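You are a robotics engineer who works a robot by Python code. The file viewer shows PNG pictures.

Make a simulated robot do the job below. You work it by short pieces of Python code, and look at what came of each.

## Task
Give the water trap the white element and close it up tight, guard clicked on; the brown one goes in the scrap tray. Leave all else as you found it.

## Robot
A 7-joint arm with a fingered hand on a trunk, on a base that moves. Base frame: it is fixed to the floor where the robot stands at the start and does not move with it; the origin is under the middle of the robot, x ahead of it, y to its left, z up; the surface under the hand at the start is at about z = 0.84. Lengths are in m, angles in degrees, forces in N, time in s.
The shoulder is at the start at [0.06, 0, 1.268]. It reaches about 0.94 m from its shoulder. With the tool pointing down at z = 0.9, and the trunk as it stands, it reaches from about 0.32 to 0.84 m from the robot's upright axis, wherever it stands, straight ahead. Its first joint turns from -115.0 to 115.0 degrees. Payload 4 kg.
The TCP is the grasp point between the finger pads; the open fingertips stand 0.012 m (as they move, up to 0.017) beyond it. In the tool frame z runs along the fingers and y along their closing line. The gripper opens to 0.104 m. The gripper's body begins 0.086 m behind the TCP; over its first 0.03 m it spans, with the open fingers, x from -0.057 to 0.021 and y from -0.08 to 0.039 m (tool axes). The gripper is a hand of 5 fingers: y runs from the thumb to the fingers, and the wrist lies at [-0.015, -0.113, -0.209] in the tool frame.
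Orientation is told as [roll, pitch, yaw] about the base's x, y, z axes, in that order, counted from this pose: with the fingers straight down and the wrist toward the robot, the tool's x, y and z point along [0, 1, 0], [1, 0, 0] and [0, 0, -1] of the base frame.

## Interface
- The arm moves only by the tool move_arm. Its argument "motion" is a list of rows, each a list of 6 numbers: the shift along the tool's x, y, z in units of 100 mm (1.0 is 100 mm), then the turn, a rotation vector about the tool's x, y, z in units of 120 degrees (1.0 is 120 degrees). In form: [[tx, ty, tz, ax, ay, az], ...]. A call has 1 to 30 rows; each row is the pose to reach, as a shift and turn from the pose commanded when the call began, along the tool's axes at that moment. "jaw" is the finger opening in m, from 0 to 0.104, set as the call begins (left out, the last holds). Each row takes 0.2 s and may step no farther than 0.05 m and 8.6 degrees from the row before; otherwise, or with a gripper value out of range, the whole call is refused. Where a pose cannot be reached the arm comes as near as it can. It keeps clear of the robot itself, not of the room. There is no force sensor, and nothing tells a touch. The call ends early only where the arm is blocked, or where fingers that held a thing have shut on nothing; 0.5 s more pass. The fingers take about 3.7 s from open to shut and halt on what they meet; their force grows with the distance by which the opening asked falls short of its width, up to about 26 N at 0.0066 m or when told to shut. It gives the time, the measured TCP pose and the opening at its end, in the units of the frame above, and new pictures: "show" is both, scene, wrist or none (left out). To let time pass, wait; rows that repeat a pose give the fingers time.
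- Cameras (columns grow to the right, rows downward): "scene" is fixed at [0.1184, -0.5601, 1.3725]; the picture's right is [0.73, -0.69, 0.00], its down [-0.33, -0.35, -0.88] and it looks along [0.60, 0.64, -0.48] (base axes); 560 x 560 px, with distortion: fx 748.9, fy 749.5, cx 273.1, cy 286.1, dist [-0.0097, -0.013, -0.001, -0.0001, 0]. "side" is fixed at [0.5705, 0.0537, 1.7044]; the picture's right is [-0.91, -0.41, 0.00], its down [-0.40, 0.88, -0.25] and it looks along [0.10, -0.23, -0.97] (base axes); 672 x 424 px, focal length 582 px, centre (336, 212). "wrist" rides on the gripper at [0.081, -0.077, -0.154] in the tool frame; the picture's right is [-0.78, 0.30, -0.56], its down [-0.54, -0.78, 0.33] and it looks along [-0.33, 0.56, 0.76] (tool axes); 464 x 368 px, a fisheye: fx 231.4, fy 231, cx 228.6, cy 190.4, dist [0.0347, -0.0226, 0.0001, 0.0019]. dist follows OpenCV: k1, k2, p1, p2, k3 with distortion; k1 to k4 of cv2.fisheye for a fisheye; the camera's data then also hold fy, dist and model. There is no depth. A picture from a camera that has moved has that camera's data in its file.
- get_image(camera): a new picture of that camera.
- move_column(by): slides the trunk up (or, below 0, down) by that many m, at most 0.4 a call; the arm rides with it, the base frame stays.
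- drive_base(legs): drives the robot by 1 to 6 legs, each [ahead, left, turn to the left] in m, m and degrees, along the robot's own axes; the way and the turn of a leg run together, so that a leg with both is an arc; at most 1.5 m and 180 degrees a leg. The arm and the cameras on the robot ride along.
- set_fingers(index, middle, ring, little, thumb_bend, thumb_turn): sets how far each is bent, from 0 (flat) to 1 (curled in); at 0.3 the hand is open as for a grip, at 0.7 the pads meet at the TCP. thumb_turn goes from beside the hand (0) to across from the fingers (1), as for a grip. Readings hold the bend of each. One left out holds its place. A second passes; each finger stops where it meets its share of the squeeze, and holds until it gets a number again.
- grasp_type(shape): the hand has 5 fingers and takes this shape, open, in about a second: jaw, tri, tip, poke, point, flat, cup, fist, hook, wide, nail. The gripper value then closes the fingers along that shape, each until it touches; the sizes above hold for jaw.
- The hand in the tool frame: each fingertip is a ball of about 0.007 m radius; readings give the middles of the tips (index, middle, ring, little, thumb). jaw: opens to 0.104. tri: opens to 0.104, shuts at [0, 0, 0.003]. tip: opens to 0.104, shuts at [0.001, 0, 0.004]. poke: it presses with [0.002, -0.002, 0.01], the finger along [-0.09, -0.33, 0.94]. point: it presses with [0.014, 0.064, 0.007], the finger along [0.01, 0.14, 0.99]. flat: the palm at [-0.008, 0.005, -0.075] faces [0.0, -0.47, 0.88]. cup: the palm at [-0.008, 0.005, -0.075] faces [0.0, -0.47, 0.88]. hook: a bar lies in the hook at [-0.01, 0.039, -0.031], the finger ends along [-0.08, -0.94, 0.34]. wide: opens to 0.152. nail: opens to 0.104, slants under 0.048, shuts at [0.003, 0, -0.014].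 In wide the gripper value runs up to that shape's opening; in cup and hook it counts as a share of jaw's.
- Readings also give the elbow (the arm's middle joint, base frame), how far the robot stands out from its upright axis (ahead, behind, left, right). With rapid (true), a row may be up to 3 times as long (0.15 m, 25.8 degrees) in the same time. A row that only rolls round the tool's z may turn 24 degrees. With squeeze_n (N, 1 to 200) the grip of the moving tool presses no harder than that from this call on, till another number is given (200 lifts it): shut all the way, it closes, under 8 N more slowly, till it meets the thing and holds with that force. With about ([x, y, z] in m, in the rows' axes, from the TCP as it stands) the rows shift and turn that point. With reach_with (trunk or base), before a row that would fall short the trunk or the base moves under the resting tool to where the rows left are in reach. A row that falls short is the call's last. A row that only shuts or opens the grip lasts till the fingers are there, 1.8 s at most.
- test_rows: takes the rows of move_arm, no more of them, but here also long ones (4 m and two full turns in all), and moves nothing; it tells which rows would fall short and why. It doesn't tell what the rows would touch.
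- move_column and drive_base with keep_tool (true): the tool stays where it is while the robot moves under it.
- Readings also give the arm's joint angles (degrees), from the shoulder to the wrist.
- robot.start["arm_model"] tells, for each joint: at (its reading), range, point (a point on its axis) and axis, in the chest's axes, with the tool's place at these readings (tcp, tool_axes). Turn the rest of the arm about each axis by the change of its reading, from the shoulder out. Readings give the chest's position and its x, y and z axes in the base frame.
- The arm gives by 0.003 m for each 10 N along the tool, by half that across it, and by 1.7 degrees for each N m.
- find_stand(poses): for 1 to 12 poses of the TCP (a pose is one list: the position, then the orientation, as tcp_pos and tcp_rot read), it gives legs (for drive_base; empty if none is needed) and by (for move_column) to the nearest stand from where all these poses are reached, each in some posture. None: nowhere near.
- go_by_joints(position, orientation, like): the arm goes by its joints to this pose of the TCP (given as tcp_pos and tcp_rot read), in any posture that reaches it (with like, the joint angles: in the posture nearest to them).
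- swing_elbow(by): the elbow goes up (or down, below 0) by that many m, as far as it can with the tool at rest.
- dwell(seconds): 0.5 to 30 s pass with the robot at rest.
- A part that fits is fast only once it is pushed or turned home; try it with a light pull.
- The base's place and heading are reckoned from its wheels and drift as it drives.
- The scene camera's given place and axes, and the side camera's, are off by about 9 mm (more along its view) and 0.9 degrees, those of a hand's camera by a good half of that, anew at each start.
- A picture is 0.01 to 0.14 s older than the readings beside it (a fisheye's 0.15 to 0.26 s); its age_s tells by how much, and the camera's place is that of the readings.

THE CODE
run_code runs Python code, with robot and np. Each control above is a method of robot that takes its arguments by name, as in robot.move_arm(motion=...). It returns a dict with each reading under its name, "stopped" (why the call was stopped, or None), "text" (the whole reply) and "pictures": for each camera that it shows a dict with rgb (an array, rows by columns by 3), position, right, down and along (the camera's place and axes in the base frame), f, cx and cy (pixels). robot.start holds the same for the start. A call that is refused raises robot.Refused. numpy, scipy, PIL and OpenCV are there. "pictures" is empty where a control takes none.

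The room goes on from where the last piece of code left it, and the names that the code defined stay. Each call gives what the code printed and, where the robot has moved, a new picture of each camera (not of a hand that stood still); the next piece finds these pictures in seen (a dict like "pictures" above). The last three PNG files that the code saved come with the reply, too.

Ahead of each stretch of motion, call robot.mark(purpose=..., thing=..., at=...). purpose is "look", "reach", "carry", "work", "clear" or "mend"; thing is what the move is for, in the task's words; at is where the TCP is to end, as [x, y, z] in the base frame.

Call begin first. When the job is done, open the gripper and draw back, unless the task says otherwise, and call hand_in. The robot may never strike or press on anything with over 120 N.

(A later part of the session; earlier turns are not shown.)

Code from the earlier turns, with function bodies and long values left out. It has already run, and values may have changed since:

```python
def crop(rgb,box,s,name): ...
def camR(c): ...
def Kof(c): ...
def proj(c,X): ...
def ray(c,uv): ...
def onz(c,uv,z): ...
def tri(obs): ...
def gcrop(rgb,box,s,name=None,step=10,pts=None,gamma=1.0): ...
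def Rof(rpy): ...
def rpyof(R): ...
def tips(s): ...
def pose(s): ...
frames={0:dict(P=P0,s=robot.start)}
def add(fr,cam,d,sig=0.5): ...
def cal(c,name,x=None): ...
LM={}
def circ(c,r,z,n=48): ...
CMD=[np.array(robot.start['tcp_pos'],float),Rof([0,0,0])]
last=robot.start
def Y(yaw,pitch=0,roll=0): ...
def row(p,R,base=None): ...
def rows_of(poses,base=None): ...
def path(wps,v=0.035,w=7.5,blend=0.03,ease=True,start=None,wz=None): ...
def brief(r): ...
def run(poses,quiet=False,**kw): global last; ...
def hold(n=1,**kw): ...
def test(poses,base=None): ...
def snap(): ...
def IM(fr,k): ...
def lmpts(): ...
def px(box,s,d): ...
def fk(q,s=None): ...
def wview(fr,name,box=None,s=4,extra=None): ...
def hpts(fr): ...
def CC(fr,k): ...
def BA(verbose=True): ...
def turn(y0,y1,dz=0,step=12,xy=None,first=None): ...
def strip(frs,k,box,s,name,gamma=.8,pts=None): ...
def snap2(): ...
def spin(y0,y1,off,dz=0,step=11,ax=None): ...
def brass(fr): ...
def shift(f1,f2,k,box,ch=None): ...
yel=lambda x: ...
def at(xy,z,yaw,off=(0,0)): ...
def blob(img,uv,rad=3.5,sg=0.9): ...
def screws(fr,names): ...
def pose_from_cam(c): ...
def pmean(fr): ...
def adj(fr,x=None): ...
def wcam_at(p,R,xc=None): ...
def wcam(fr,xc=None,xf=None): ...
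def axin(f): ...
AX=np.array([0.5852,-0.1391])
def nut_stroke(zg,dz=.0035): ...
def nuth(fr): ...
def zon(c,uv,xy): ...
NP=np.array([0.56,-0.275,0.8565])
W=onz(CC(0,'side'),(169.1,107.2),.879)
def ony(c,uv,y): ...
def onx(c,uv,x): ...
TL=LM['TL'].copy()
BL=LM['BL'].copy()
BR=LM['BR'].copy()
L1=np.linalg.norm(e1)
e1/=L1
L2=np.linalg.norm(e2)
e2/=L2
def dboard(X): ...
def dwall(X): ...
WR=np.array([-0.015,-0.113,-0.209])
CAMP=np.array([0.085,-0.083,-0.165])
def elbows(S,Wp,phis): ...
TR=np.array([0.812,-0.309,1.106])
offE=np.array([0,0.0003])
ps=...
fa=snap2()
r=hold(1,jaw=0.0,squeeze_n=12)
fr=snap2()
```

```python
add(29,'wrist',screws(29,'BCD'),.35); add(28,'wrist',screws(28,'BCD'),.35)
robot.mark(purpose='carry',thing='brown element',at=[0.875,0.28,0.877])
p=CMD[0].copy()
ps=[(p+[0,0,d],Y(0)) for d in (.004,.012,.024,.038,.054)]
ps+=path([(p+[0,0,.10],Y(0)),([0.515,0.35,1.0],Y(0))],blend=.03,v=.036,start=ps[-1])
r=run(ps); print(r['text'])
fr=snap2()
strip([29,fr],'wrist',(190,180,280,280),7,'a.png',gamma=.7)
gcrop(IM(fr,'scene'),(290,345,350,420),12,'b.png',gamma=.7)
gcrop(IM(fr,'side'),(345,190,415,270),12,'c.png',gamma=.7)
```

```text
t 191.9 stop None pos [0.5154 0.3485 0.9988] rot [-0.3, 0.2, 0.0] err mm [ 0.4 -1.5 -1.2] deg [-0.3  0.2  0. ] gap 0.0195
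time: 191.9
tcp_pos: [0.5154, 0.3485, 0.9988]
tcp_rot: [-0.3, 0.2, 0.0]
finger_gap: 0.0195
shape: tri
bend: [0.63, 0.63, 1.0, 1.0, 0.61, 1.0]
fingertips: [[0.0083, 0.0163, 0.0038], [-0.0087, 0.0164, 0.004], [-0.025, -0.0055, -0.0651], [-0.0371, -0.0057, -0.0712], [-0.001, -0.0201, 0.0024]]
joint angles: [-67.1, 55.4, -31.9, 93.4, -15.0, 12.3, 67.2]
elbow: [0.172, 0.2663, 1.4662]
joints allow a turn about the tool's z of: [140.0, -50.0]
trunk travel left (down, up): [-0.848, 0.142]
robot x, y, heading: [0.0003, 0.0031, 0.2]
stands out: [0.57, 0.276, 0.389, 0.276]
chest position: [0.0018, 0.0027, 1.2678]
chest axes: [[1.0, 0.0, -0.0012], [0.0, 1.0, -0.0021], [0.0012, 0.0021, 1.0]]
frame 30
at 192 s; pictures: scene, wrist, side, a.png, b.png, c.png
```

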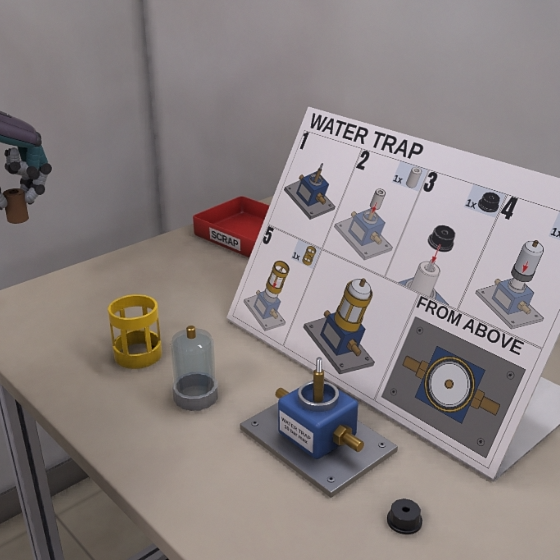

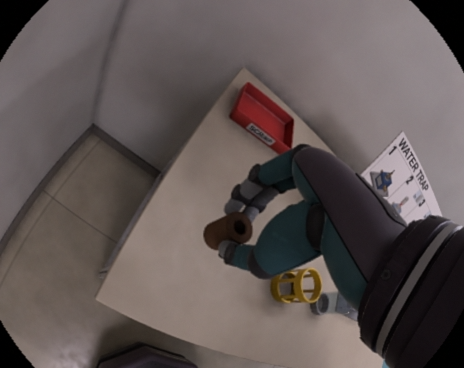

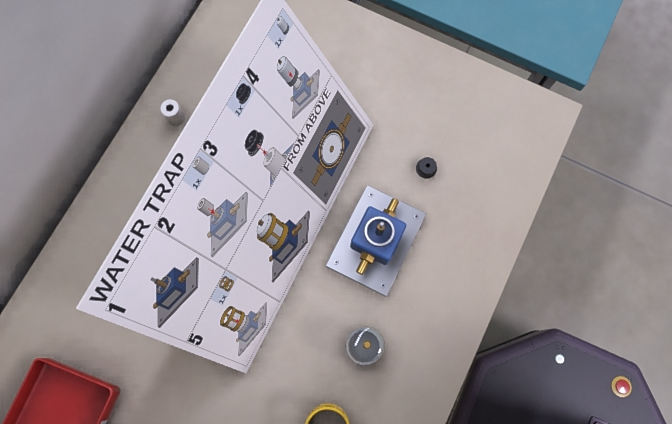

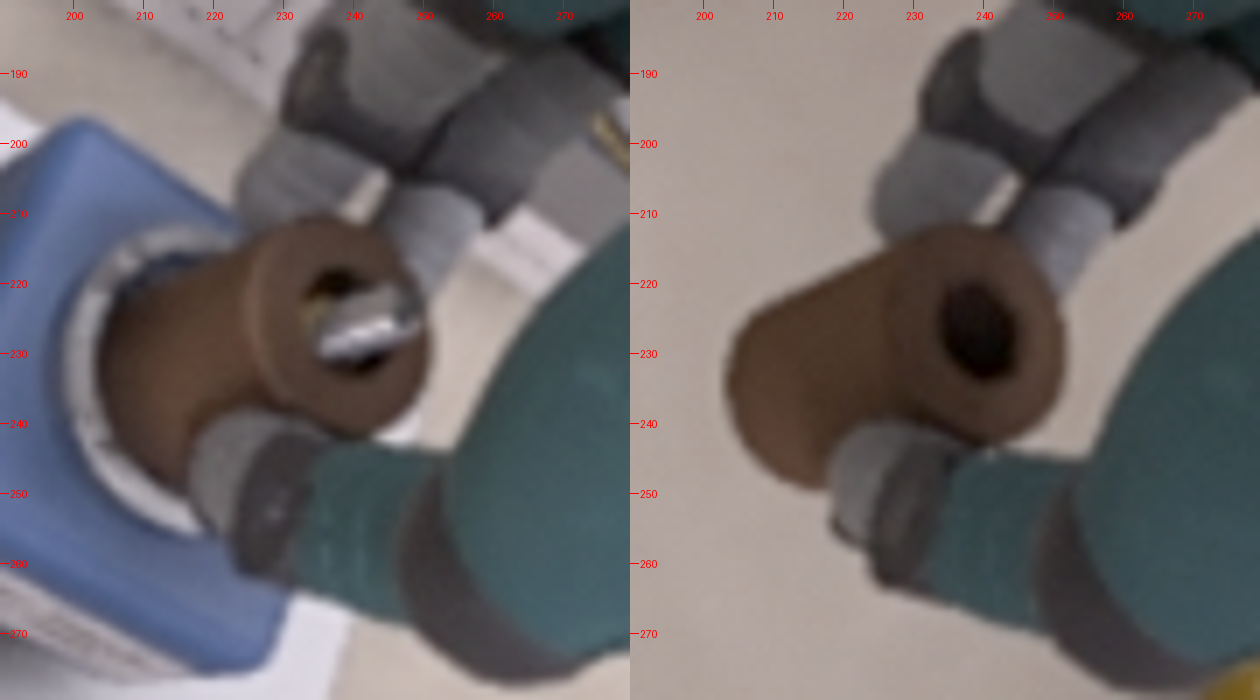

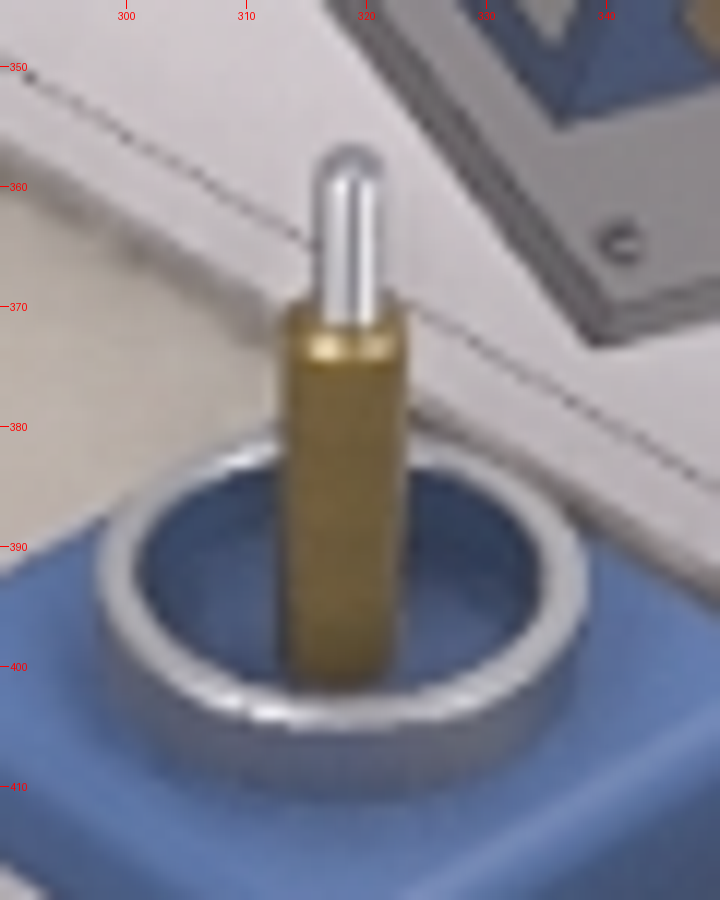

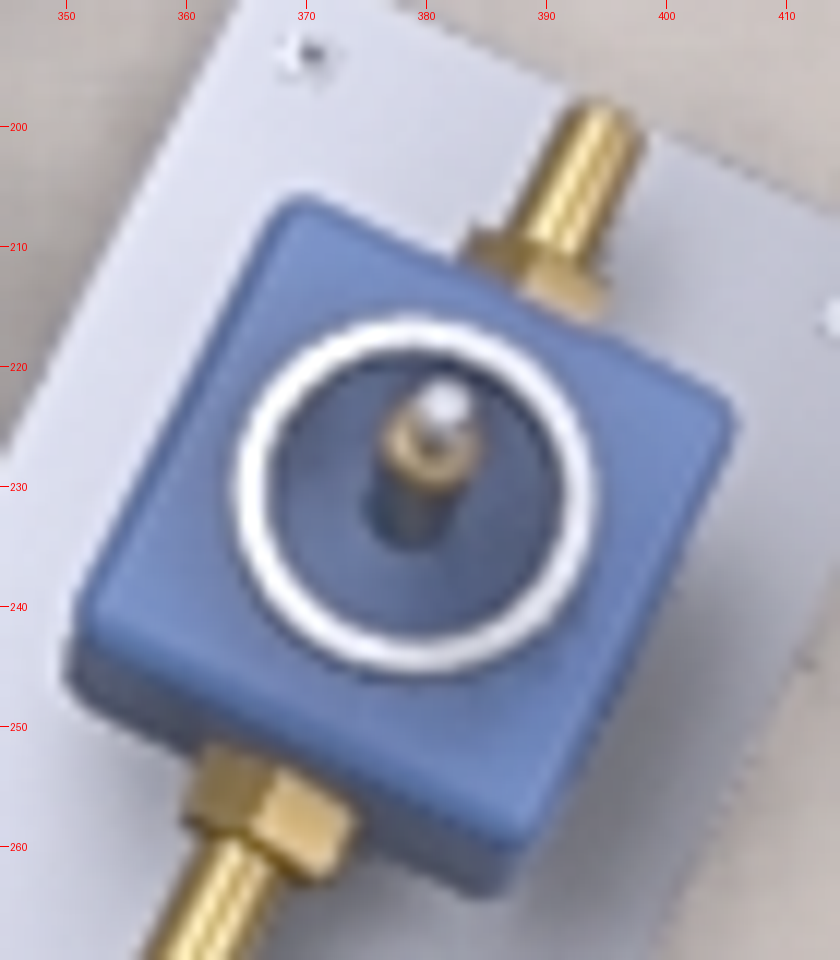

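```python
print('carriage',onx(CC(5,'wrist'),(413,178),.13),onx(CC(5,'wrist'),(413,178),-.05))
pre=last
r=robot.drive_base(legs=[[0.36,-0.06,0]]); last=r; print(r['text'])
fr=snap2()
tray=np.array([[0.8121,0.3569,0.875],[0.8142,0.2017,0.875],[0.9403,0.2149,.872]])
gcrop(IM(fr,'wrist'),(0,0,464,368),2.6,'a.png',gamma=.8,step=20,pts=proj(CC(fr,'wrist'),np.vstack([tray,TL,BL])))
gcrop(IM(fr,'scene'),(170,60,320,270),5,'b.png',gamma=.7,pts=proj(CC(fr,'scene'),tips(r)))
```

```text
carriage [ 0.13   -0.0884  1.0884] [-0.05   -0.0722  1.065 ]
time: 194.4
tcp_pos: [0.8728, 0.288, 1.0016]
tcp_rot: [-0.2, 0.0, 0.1]
finger_gap: 0.0181
shape: tri
bend: [0.63, 0.63, 1.0, 1.0, 0.62, 1.0]
fingertips: [[0.0083, 0.0163, 0.0038], [-0.0076, 0.0161, 0.005], [-0.025, -0.0055, -0.0651], [-0.0371, -0.0057, -0.0712], [-0.001, -0.0201, 0.0024]]
joint angles: [-67.3, 55.4, -32.0, 93.5, -15.0, 12.3, 67.3]
elbow: [0.5319, 0.2026, 1.469]
trunk travel left (down, up): [-0.848, 0.142]
robot x, y, heading: [0.3615, -0.0606, 0.1]
stands out: [0.568, 0.276, 0.39, 0.276]
chest position: [0.3597, -0.061, 1.2678]
chest axes: [[1.0, 0.0019, -0.0004], [-0.0019, 1.0, -0.0023], [0.0004, 0.0023, 1.0]]
frame 31
at 194 s; pictures: scene, wrist, side, a.png, b.png
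```

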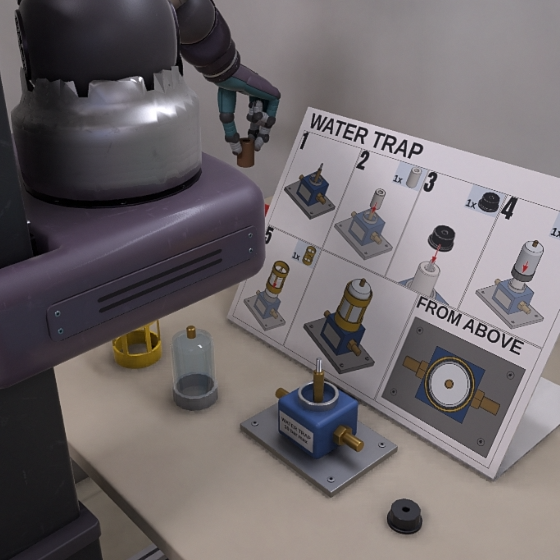

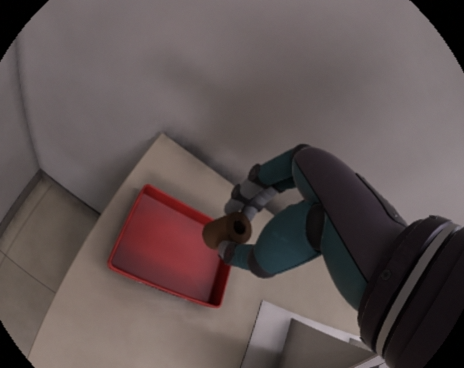

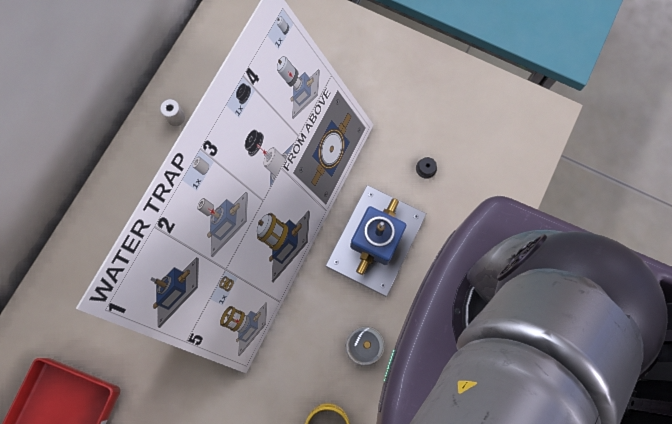

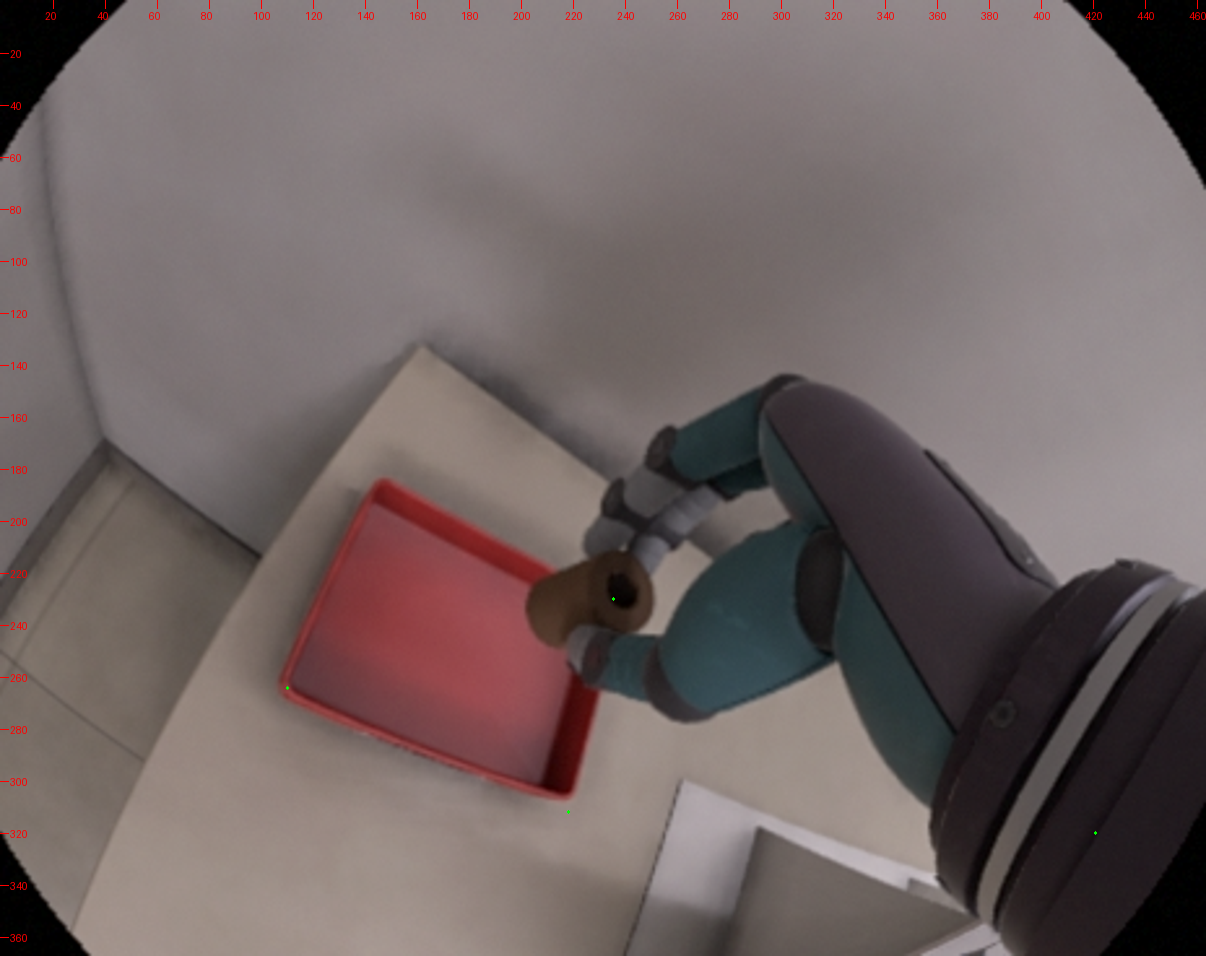

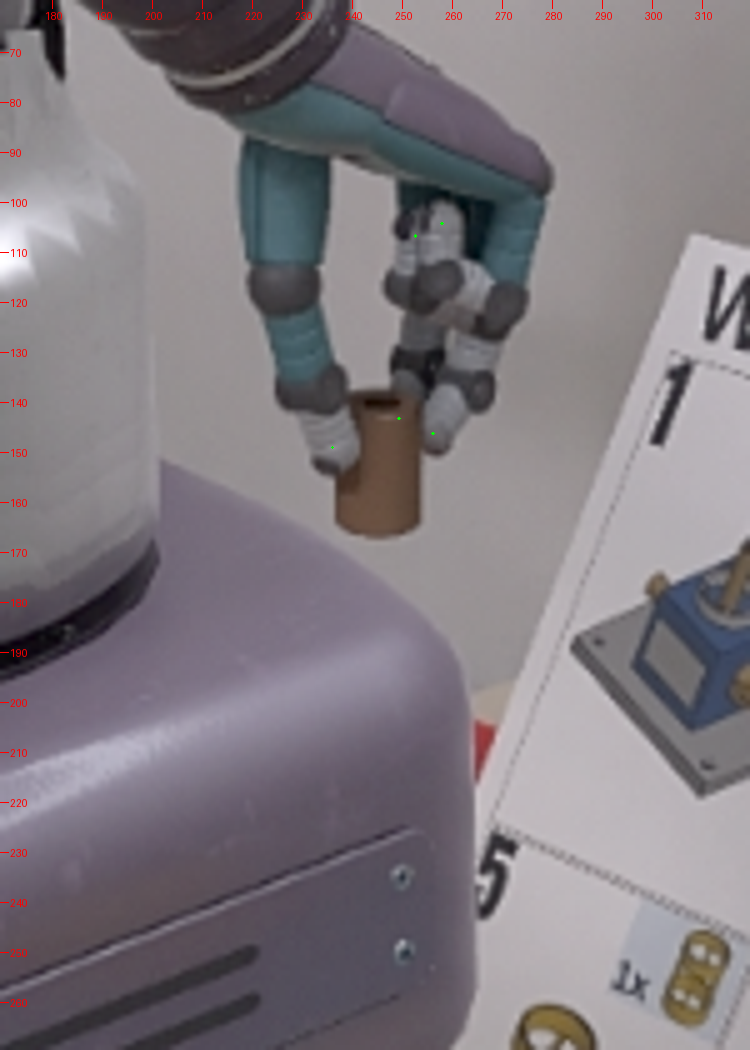

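```python
CMD[0]=pmean(31)[0].copy(); CMD[1]=Y(0); print(CMD[0])
w=CC(31,'wrist'); cs=np.array([onz(w,p,.870) for p in [(146,183.5),(107,266),(220.5,307)]]); print(cs,(cs[0]+cs[2])/2)
print('wall foot',onz(w,(44,175),0),onz(w,(99,214),0),'table corner',onz(w,(162,132),.84),'foot',onz(w,(262,299),.843))
TP=np.array([0.876,0.284,0.875])
ps=path([([*TP[:2],0.93],Y(0)),([*TP[:2],0.884],Y(0))],v=.03)+[(TP+[0,0,.003],Y(0)),(TP,Y(0))]
r=run(ps); print(r['joint angles'],r['elbow'])
fr=snap2()
strip([31,fr],'wrist',(190,180,280,280),7,'a.png',gamma=.7)
gcrop(IM(fr,'wrist'),(0,0,464,368),2.6,'b.png',gamma=.8,step=20)
```

```text
[0.8723 0.2883 1.0013]
[[0.9286 0.3662 0.87  ]
 [0.8087 0.3589 0.87  ]
 [0.8224 0.1974 0.87  ]] [0.8755 0.2818 0.87  ]
wall foot [1.0795 0.8172 0.    ] [1.0751 0.4661 0.    ] table corner [1.0416 0.3903 0.84  ] foot [0.864  0.1047 0.843 ]
t 196.7 stop None pos [0.8782 0.2839 0.8775] rot [-0.1, -0.1, 0.1] err mm [ 2.2 -0.1  2.5] deg [-0.1 -0.1  0.1] gap 0.0194
[-67.5, 74.4, -33.4, 86.6, -9.7, 3.1, 72.5] [0.5505, 0.248, 1.3603]
frame 32
at 197 s; pictures: scene, wrist, side, a.png, b.png
```

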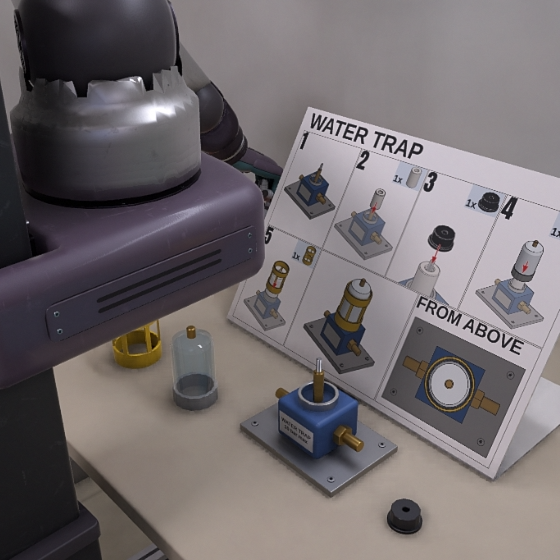

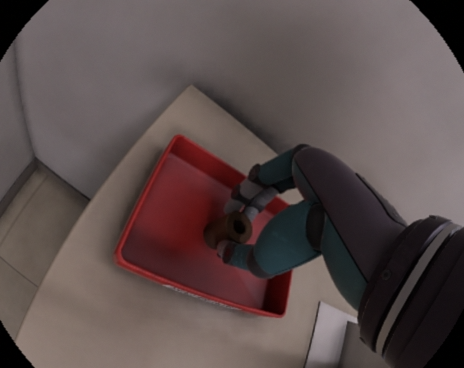

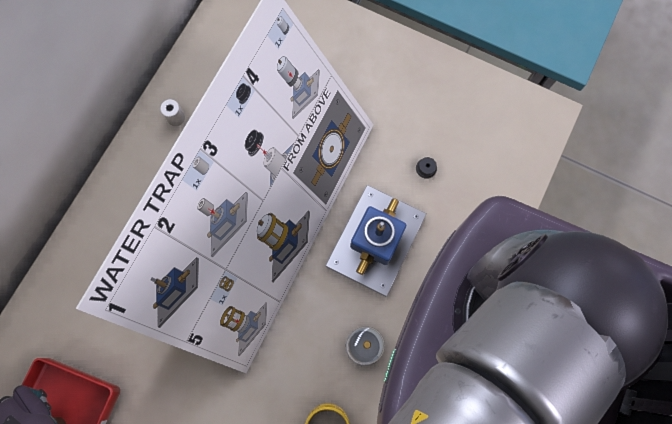

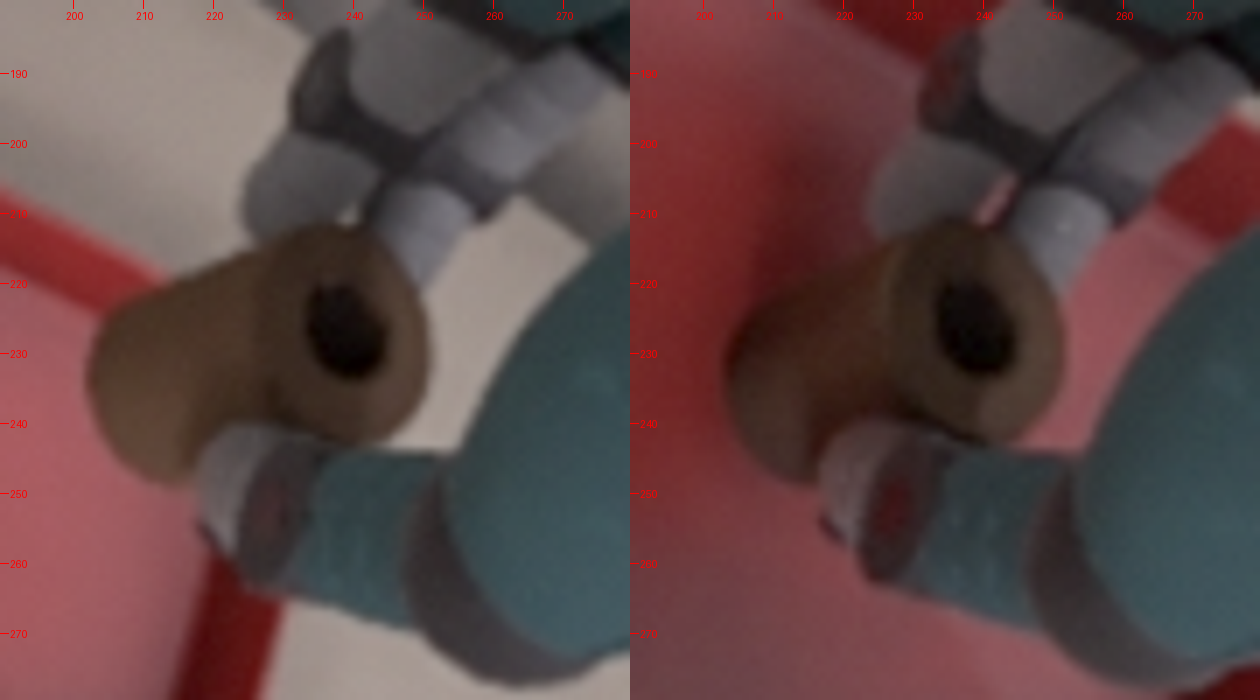

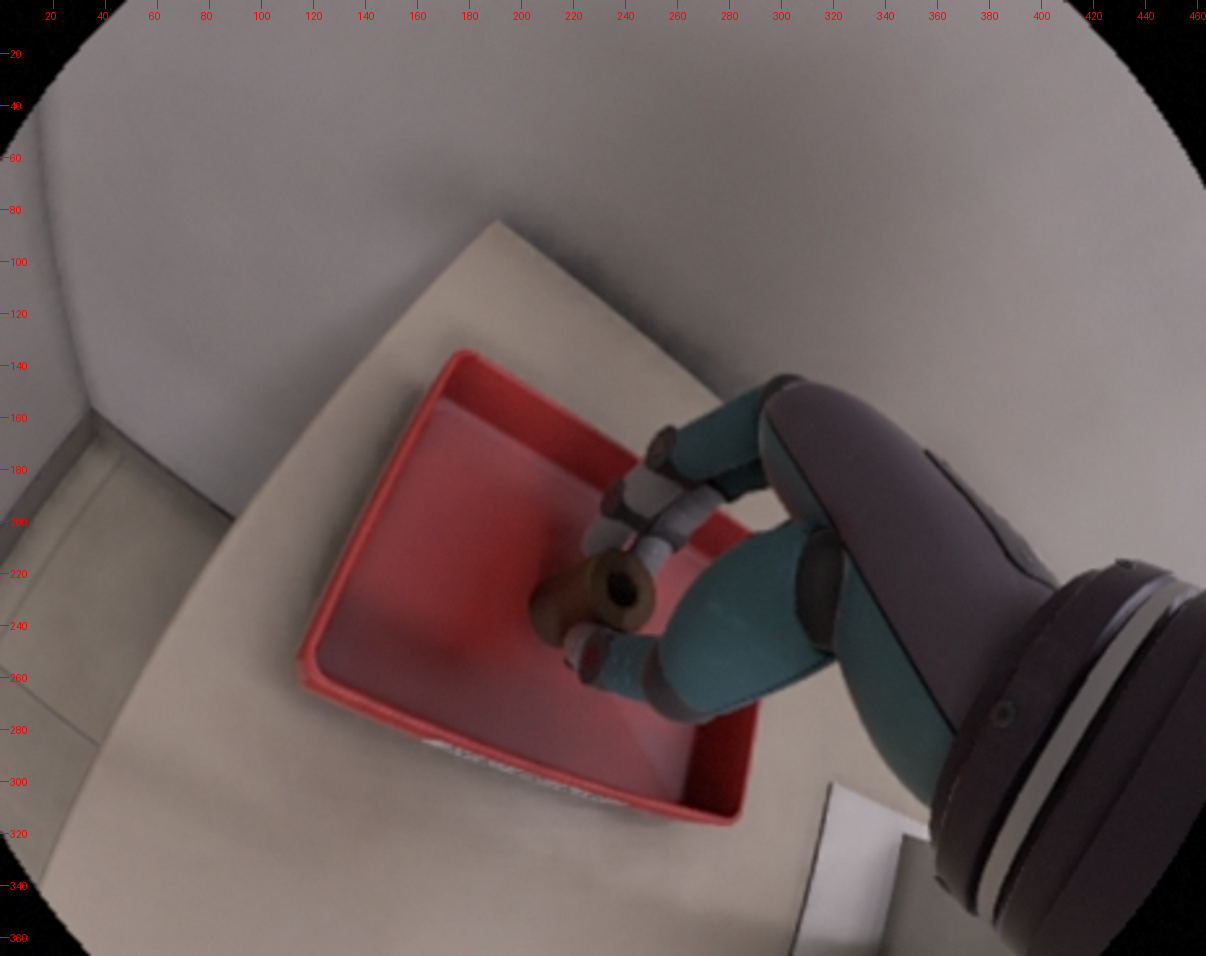

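```python
HS=[(WR,.042),(np.array([-.015,-.085,-.172]),.04),(np.array([-.015,-.055,-.135]),.04),(np.array([-.018,-.02,-.10]),.04),(np.array([-.02,.015,-.075]),.042),(np.array([0,-.055,-.07]),.022),(np.array([0,-.045,-.02]),.015),(np.array([0,.045,-.035]),.022),(np.array([0,.03,0]),.018),(CAMP,.022),(np.array([.04,-.078,-.158]),.012)]
def clear(poses,S,phi=(-30,0,30)):
    for p,R in poses:
        C=np.array([p+R@c for c,_ in HS]); rr=np.array([r_ for _,r_ in HS]); Wp=C[0]
        Es,D=elbows(S,Wp,phi)
        print(p,round(rpyof(R)[2]),'hand-board %.3f wall %.3f D %.3f'%((dboard(C)-rr).min(),(dwall(C)-rr).min(),D),[round(float(dboard(np.linspace(Wp,E,30)).min()-.043),3) for E in Es])
S=np.array(last['chest position'])+[.059,0,0]
def swivel(s):
    p,R=pose(s); Wp=p+R@WR; S=np.array(s['chest position'])+[.059,0,0]; u=(Wp-S)/np.linalg.norm(Wp-S); up=np.array([0,0,1.])-u*u[2]; up/=np.linalg.norm(up); rt=np.cross(u,up); e=np.array(s['elbow'])-S
    return np.degrees(np.arctan2(e@rt,e@up)), dboard(np.linspace(Wp,s['elbow'],30)).min()-.043
print(swivel(last))
YW=87
ps=path([([0.878,0.284,0.96],Y(5)),([0.945,0.13,1.02],Y(60)),([0.953,-0.10,1.02],Y(YW)),([W[0],W[1],0.985],Y(YW)),([W[0],W[1],0.945],Y(YW))],blend=[.04,.06,.04,.02],v=.034,w=8)
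clear(ps+[(np.array([W[0],W[1],.874]),Y(YW))],S)
test(ps+[(np.array([W[0],W[1],.874]),Y(YW))])
gcrop(IM(31,'wrist'),(230,270,400,368),7,'a.png',gamma=.7)
```

```text
(np.float64(-34.13658269498843), np.float64(0.12241083822938038))
[0.8764 0.284  0.8913] 1 hand-board 0.118 wall 0.114 D 0.503 [0.123, 0.123, 0.102]
[0.8772 0.2839 0.9238] 3 hand-board 0.117 wall 0.114 D 0.492 [0.125, 0.125, 0.113]
[0.8817 0.275  0.9539] 5 hand-board 0.106 wall 0.109 D 0.480 [0.119, 0.119, 0.115]
[0.8881 0.2608 0.9677] 13 hand-board 0.085 wall 0.103 D 0.467 [0.097, 0.097, 0.097]
[0.8969 0.2405 0.9769] 21 hand-board 0.058 wall 0.096 D 0.458 [0.073, 0.073, 0.073]
[0.9062 0.2191 0.9853] 28 hand-board 0.038 wall 0.084 D 0.454 [0.057, 0.057, 0.057]
[0.9156 0.1977 0.9936] 36 hand-board 0.032 wall 0.073 D 0.455 [0.055, 0.055, 0.055]
[0.9248 0.1762 1.0019] 43 hand-board 0.038 wall 0.062 D 0.461 [0.066, 0.066, 0.066]
[0.9328 0.1543 1.009 ] 51 hand-board 0.052 wall 0.053 D 0.471 [0.08, 0.08, 0.08]
[0.9391 0.1316 1.0143] 59 hand-board 0.052 wall 0.046 D 0.484 [0.094, 0.094, 0.094]
[0.9445 0.1012 1.0186] 63 hand-board 0.056 wall 0.040 D 0.492 [0.105, 0.105, 0.105]
[0.9471 0.0689 1.02  ] 67 hand-board 0.059 wall 0.036 D 0.499 [0.113, 0.113, 0.113]
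[0.9483 0.0364 1.02  ] 71 hand-board 0.060 wall 0.035 D 0.508 [0.118, 0.118, 0.118]
[0.9494 0.0039 1.02  ] 75 hand-board 0.061 wall 0.033 D 0.518 [0.125, 0.125, 0.125]
[ 0.9505 -0.0286  1.02  ] 79 hand-board 0.063 wall 0.031 D 0.531 [0.131, 0.131, 0.131]
[ 0.9516 -0.0611  1.02  ] 82 hand-board 0.065 wall 0.030 D 0.546 [0.137, 0.138, 0.136]
[ 0.9526 -0.0935  1.0173] 86 hand-board 0.066 wall 0.029 D 0.562 [0.141, 0.142, 0.138]
[ 0.953  -0.125   1.0095] 87 hand-board 0.061 wall 0.027 D 0.573 [0.137, 0.137, 0.132]
[ 0.9532 -0.1553  0.9978] 87 hand-board 0.052 wall 0.026 D 0.585 [0.129, 0.129, 0.123]
[ 0.9533 -0.1828  0.9816] 87 hand-board 0.041 wall 0.025 D 0.597 [0.118, 0.117, 0.11]
[ 0.9533 -0.1873  0.958 ] 87 hand-board 0.028 wall 0.025 D 0.602 [0.102, 0.101, 0.092]
[ 0.9533 -0.1873  0.945 ] 87 hand-board 0.025 wall 0.025 D 0.605 [0.094, 0.093, 0.083]
[ 0.9533 -0.1873  0.874 ] 87 hand-board 0.052 wall 0.025 D 0.622 [0.05, 0.049, 0.035]
every row is in reach
at 197 s; pictures: scene, wrist, side, a.png
```

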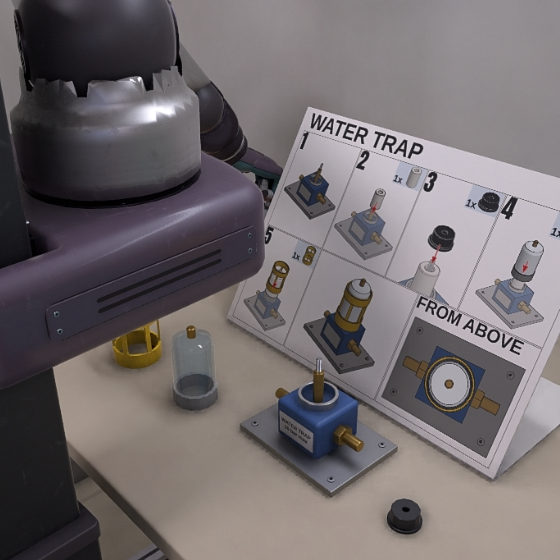

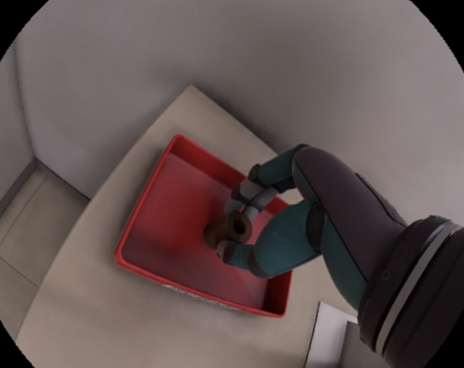

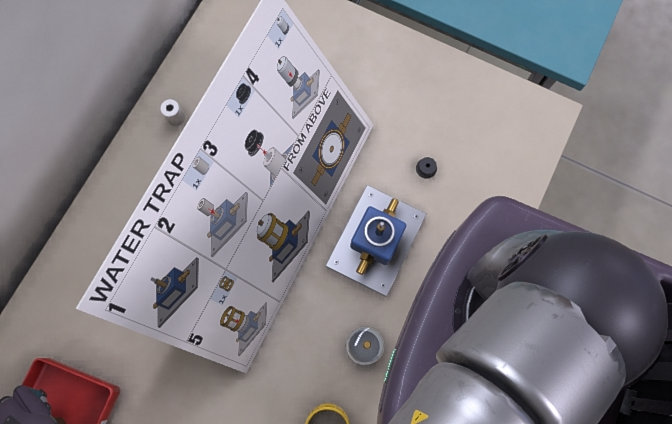

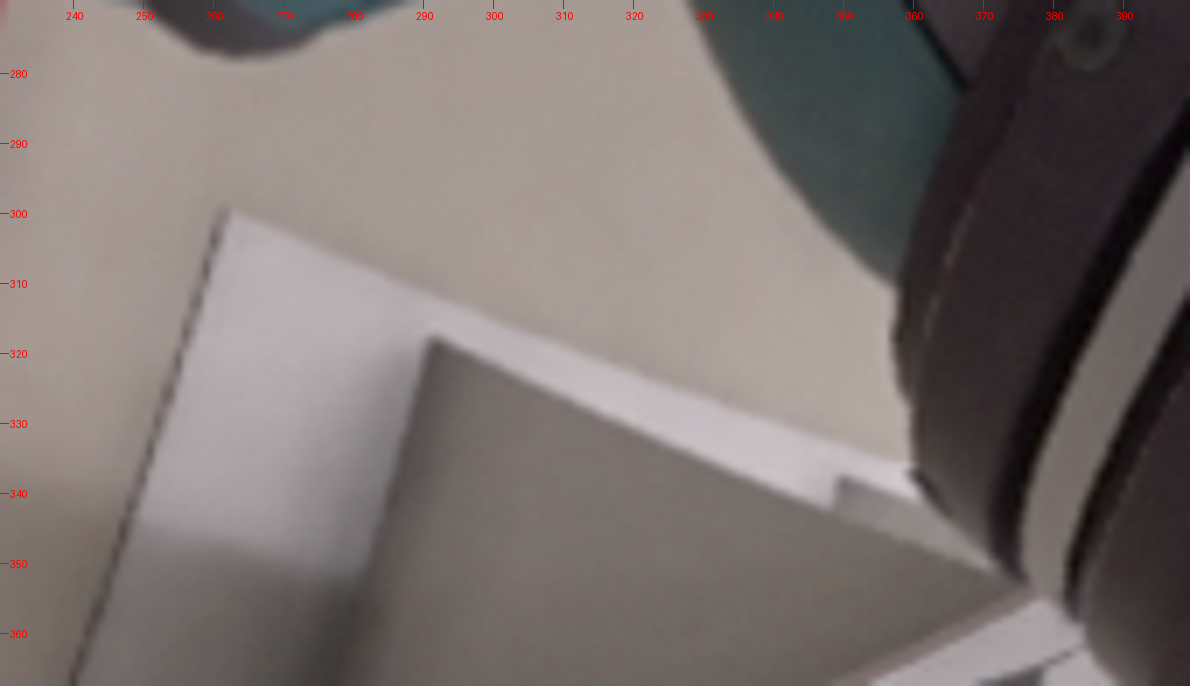

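```python
robot.mark(purpose='clear',thing='brown element',at=[0.878,0.284,0.96])
r=run([(CMD[0]+[0,0,.0005],Y(0))]*4,jaw=0.048)
robot.mark(purpose='reach',thing='white element',at=[W[0],W[1],0.874])
ps=path([([0.878,0.284,0.985],Y(8)),([0.942,0.13,1.04],Y(60)),([0.950,-0.12,1.04],Y(YW)),([0.951,W[1],1.015],Y(YW)),([0.951,W[1],0.98],Y(YW))],blend=[.05,.06,.04,.02],v=.034,w=8)
r=run(ps); print(r['text']); print(swivel(r))
fr=snap2()
pts=np.vstack([circ(W,.0135,.879,24),circ(W,.0135,.8405,24)])
gcrop(IM(fr,'wrist'),(130,170,290,300),7,'a.png',gamma=.8,pts=proj(CC(fr,'wrist'),pts))
p,R=pose(r); t=np.linspace(0,2*np.pi,60)
def ball(c,x,r_): return x+r_*(np.outer(np.cos(t),c['right'])+np.outer(np.sin(t),c['down']))
c=CC(fr,'side'); gcrop(IM(fr,'side'),(40,0,280,160),5,'b.png',gamma=.7,pts=proj(c,np.vstack([tips(r),hpts(fr)])))
```

```text
t 198.4 stop None pos [0.8773 0.2833 0.8745] rot [-0.4, 0.0, 0.1] err mm [ 1.3 -0.7 -1. ] deg [-0.4 -0.   0.1] gap 0.0477
t 204.3 stop None pos [ 0.9548 -0.1888  0.9799] rot [-0.2, 0.2, 87.1] err mm [ 3.8 -1.5 -0.1] deg [-0.2 -0.2  0.1] gap 0.0477
time: 204.3
tcp_pos: [0.9548, -0.1888, 0.9799]
tcp_rot: [-0.2, 0.2, 87.1]
finger_gap: 0.0477
shape: tri
bend: [0.51, 0.51, 0.95, 0.96, 0.52, 1.0]
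fingertips: [[0.0091, 0.0307, 0.0044], [-0.0087, 0.0304, 0.0038], [-0.0258, -0.0076, -0.0556], [-0.0361, -0.0083, -0.0611], [0.0006, -0.0323, 0.0028]]
joint angles: [55.0, 91.2, 77.3, 63.4, -47.6, 73.6, -88.5]
elbow: [0.6232, -0.349, 1.2636]
joints allow a turn about the tool's z of: [290.0, -90.0]
trunk travel left (down, up): [-0.848, 0.142]
robot x, y, heading: [0.3618, -0.0606, 0.1]
stands out: [0.657, 0.276, 0.276, 0.357]
chest position: [0.3622, -0.0653, 1.2704]
chest axes: [[1.0, 0.0019, -0.0018], [-0.0019, 1.0, 0.0006], [0.0018, -0.0006, 1.0]]
(np.float64(79.3275678038941), np.float64(0.0712510856808207))
frame 33
at 204 s; pictures: scene, wrist, side, a.png, b.png
```

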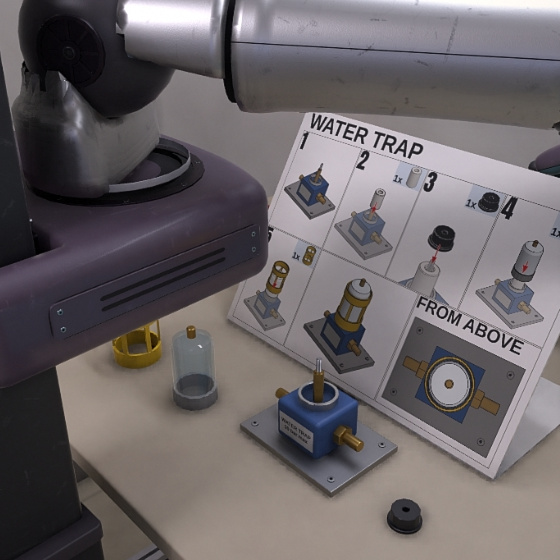

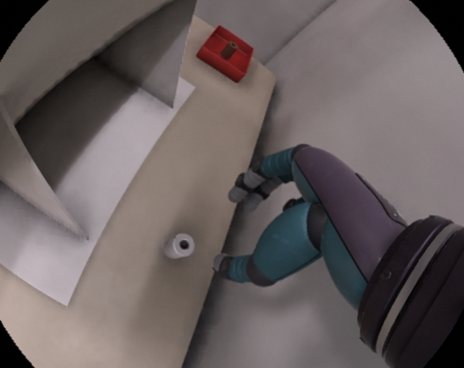

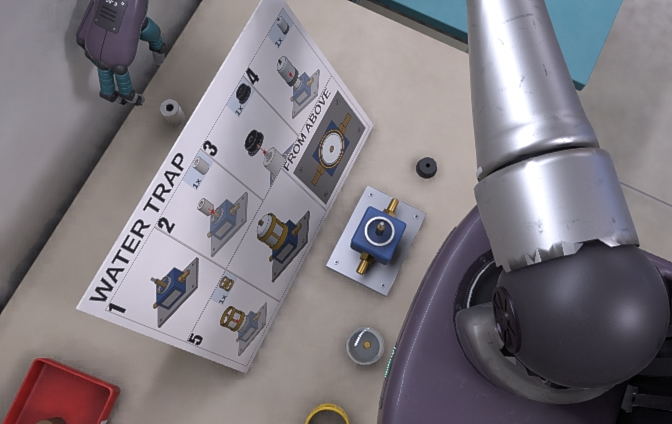

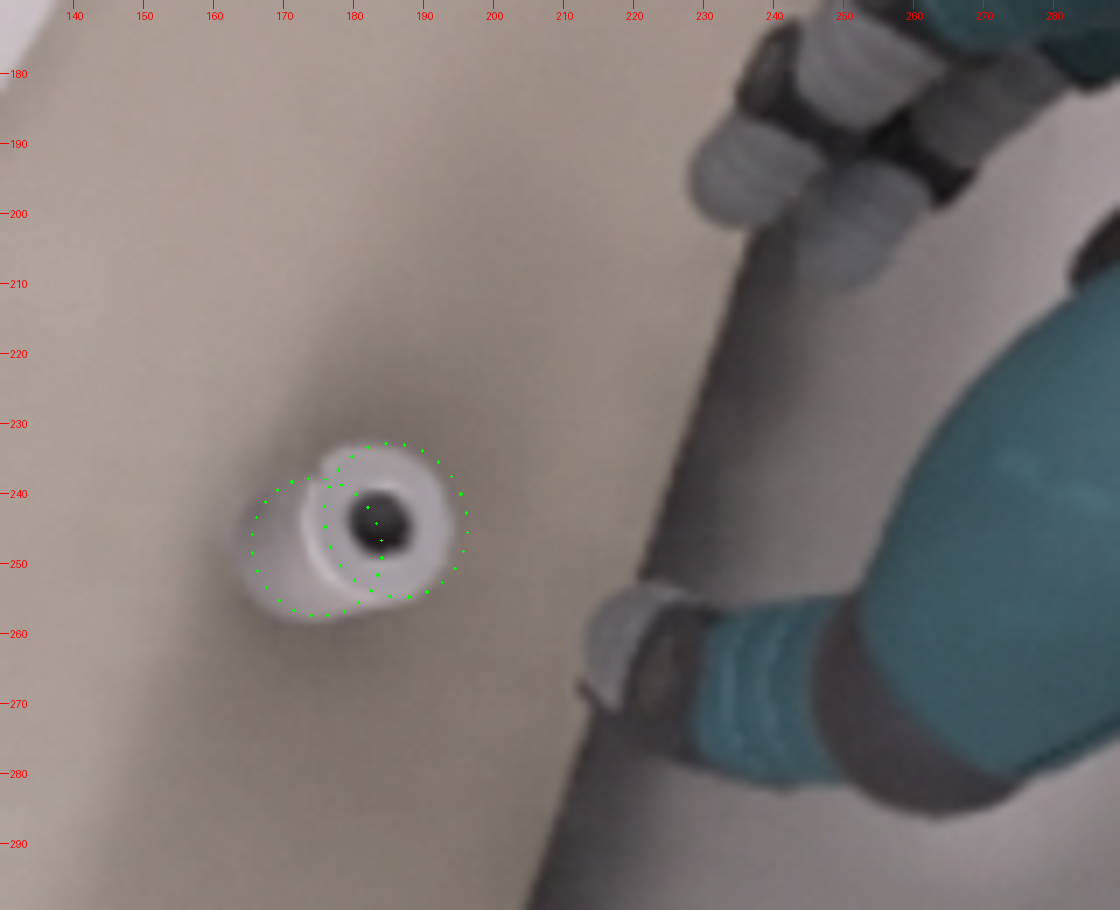

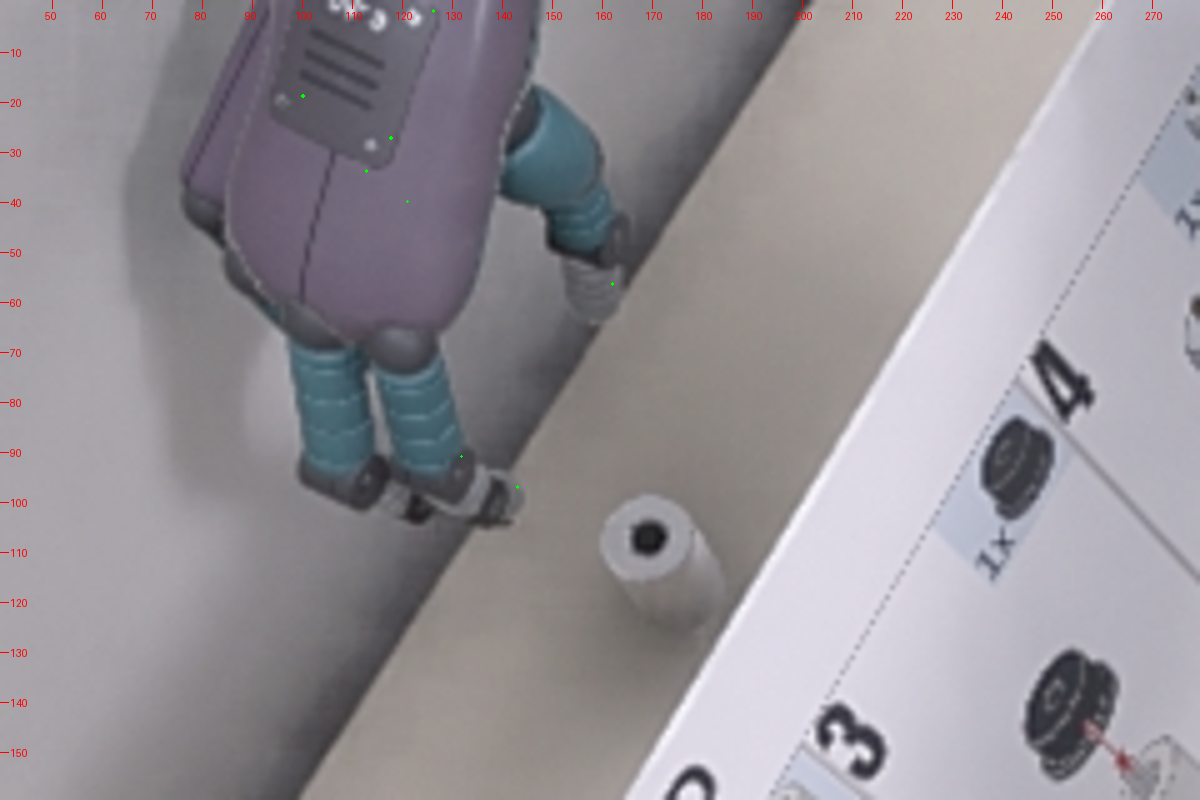

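```python
Wr=onz(CC(33,'wrist'),(183.8,244.4),.879); print('white by wrist',Wr,pmean(33)[0])
c=CC(33,'side'); hp=hpts(33); print('hand shift',onz(c,(96,19.7),hp[0][2])-hp[0],onz(c,(113.7,28.5),hp[3][2])-hp[3])
r=robot.swing_elbow(by=0.145); last=r; print(r['text']); print(swivel(r)); brief(r)
fr=snap2()
gcrop(IM(fr,'wrist'),(130,170,290,300),7,'a.png',gamma=.8,pts=proj(CC(fr,'wrist'),np.vstack([circ(Wr,.0135,.879,24),circ(Wr,.0135,.8405,24)])))
```

```text
white by wrist [ 0.9506 -0.1893  0.879 ] [ 0.9545 -0.1876  0.9796]
hand shift [0.0036 0.0032 0.    ] [0.0033 0.0036 0.    ]
time: 206.4
tcp_pos: [0.9518, -0.1876, 0.9794]
tcp_rot: [0.0, 0.1, 87.2]
finger_gap: 0.0477
shape: tri
bend: [0.51, 0.51, 0.95, 0.96, 0.52, 1.0]
fingertips: [[0.0091, 0.0307, 0.0044], [-0.0087, 0.0304, 0.0038], [-0.0258, -0.0076, -0.0556], [-0.0361, -0.0083, -0.0611], [0.0006, -0.0323, 0.0028]]
joint angles: [33.5, 67.2, 18.4, 63.4, 19.0, 66.0, -121.3]
elbow: [0.6883, -0.2399, 1.4042]
trunk travel left (down, up): [-0.848, 0.142]
robot x, y, heading: [0.3618, -0.0606, 0.1]
stands out: [0.658, 0.276, 0.276, 0.305]
chest position: [0.3615, -0.064, 1.2688]
chest axes: [[1.0, 0.0018, -0.002], [-0.0018, 1.0, 0.0003], [0.002, -0.0003, 1.0]]
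(np.float64(16.903527839627657), np.float64(0.11225271136053451))
t 206.4 stop None pos [ 0.9518 -0.1876  0.9794] rot [0.0, 0.1, 87.2] err mm [ 0.8 -0.3 -0.6] deg [-0.1  0.   0.2] gap 0.0477
frame 34
at 206 s; pictures: scene, wrist, side, a.png
```

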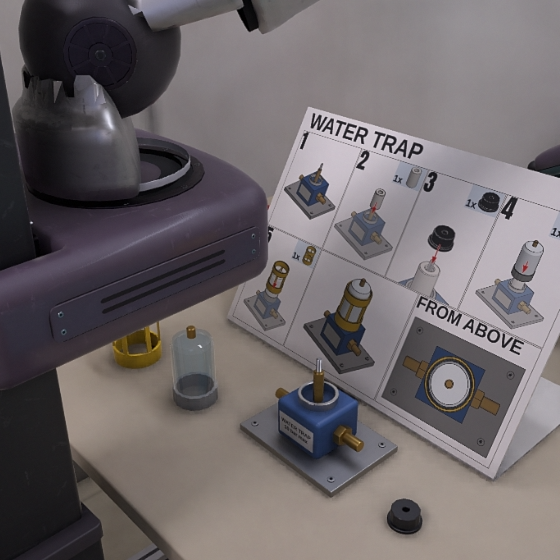

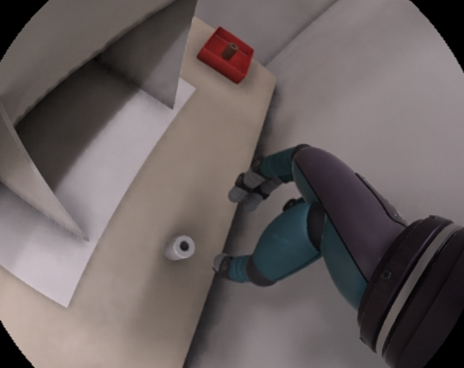

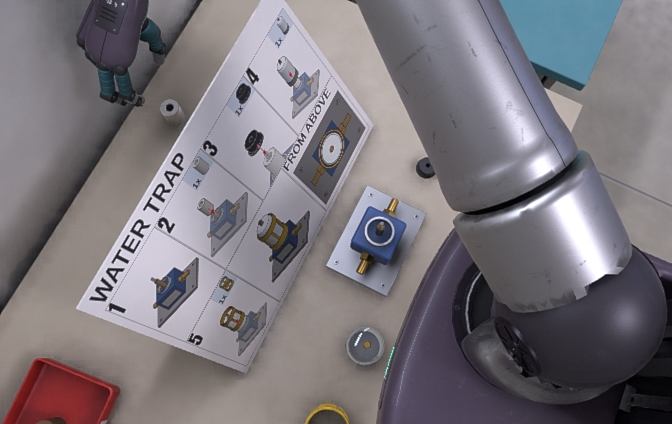

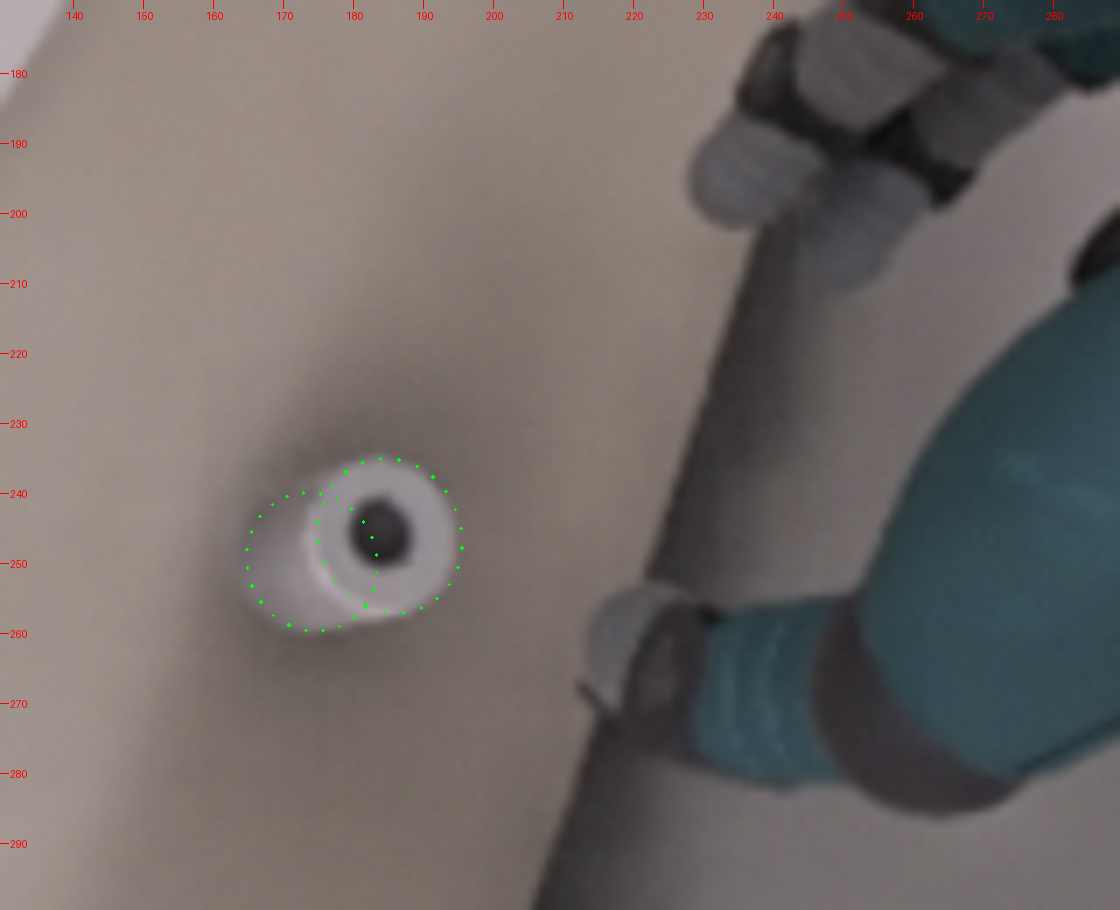

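```python
def rel(fr,uv,z):
    return onz(CC(fr,'wrist'),uv,z)-adj(fr)[0]
d=rel(34,(183.8,245.6),.879); print(d)
tgt=CMD[0][:2]+d[:2]
r=run(path([([*tgt,0.93],Y(YW))],v=.022)); print(swivel(r),r['joint angles'])
fr=snap2()
Wr=onz(CC(34,'wrist'),(183.8,245.6),.879)
u,s=blob(IM(fr,'wrist'),proj(CC(fr,'wrist'),Wr)[0],rad=3,sg=3.2); print(u,rel(fr,u,.879))
gcrop(IM(fr,'wrist'),(130,170,290,300),7,'a.png',gamma=.8,pts=np.vstack([u,proj(CC(fr,'wrist'),np.vstack([circ(Wr,.0135,.879,24),circ(Wr,.0135,.8405,24)]))]))
```

```text
[-0.0037 -0.0028 -0.1008]
t 207.7 stop None pos [ 0.9494 -0.1916  0.9292] rot [0.1, 0.1, 87.2] err mm [ 2.1 -1.5 -0.8] deg [-0.1  0.1  0.2] gap 0.0477
(np.float64(17.64991611231886), np.float64(0.07670259237604204)) [33.7, 73.0, 18.3, 61.3, 18.2, 63.1, -123.6]
frame 35
[206.25 238.5 ] [-0.0005 -0.0008 -0.0505]
at 208 s; pictures: scene, wrist, side, a.png
```

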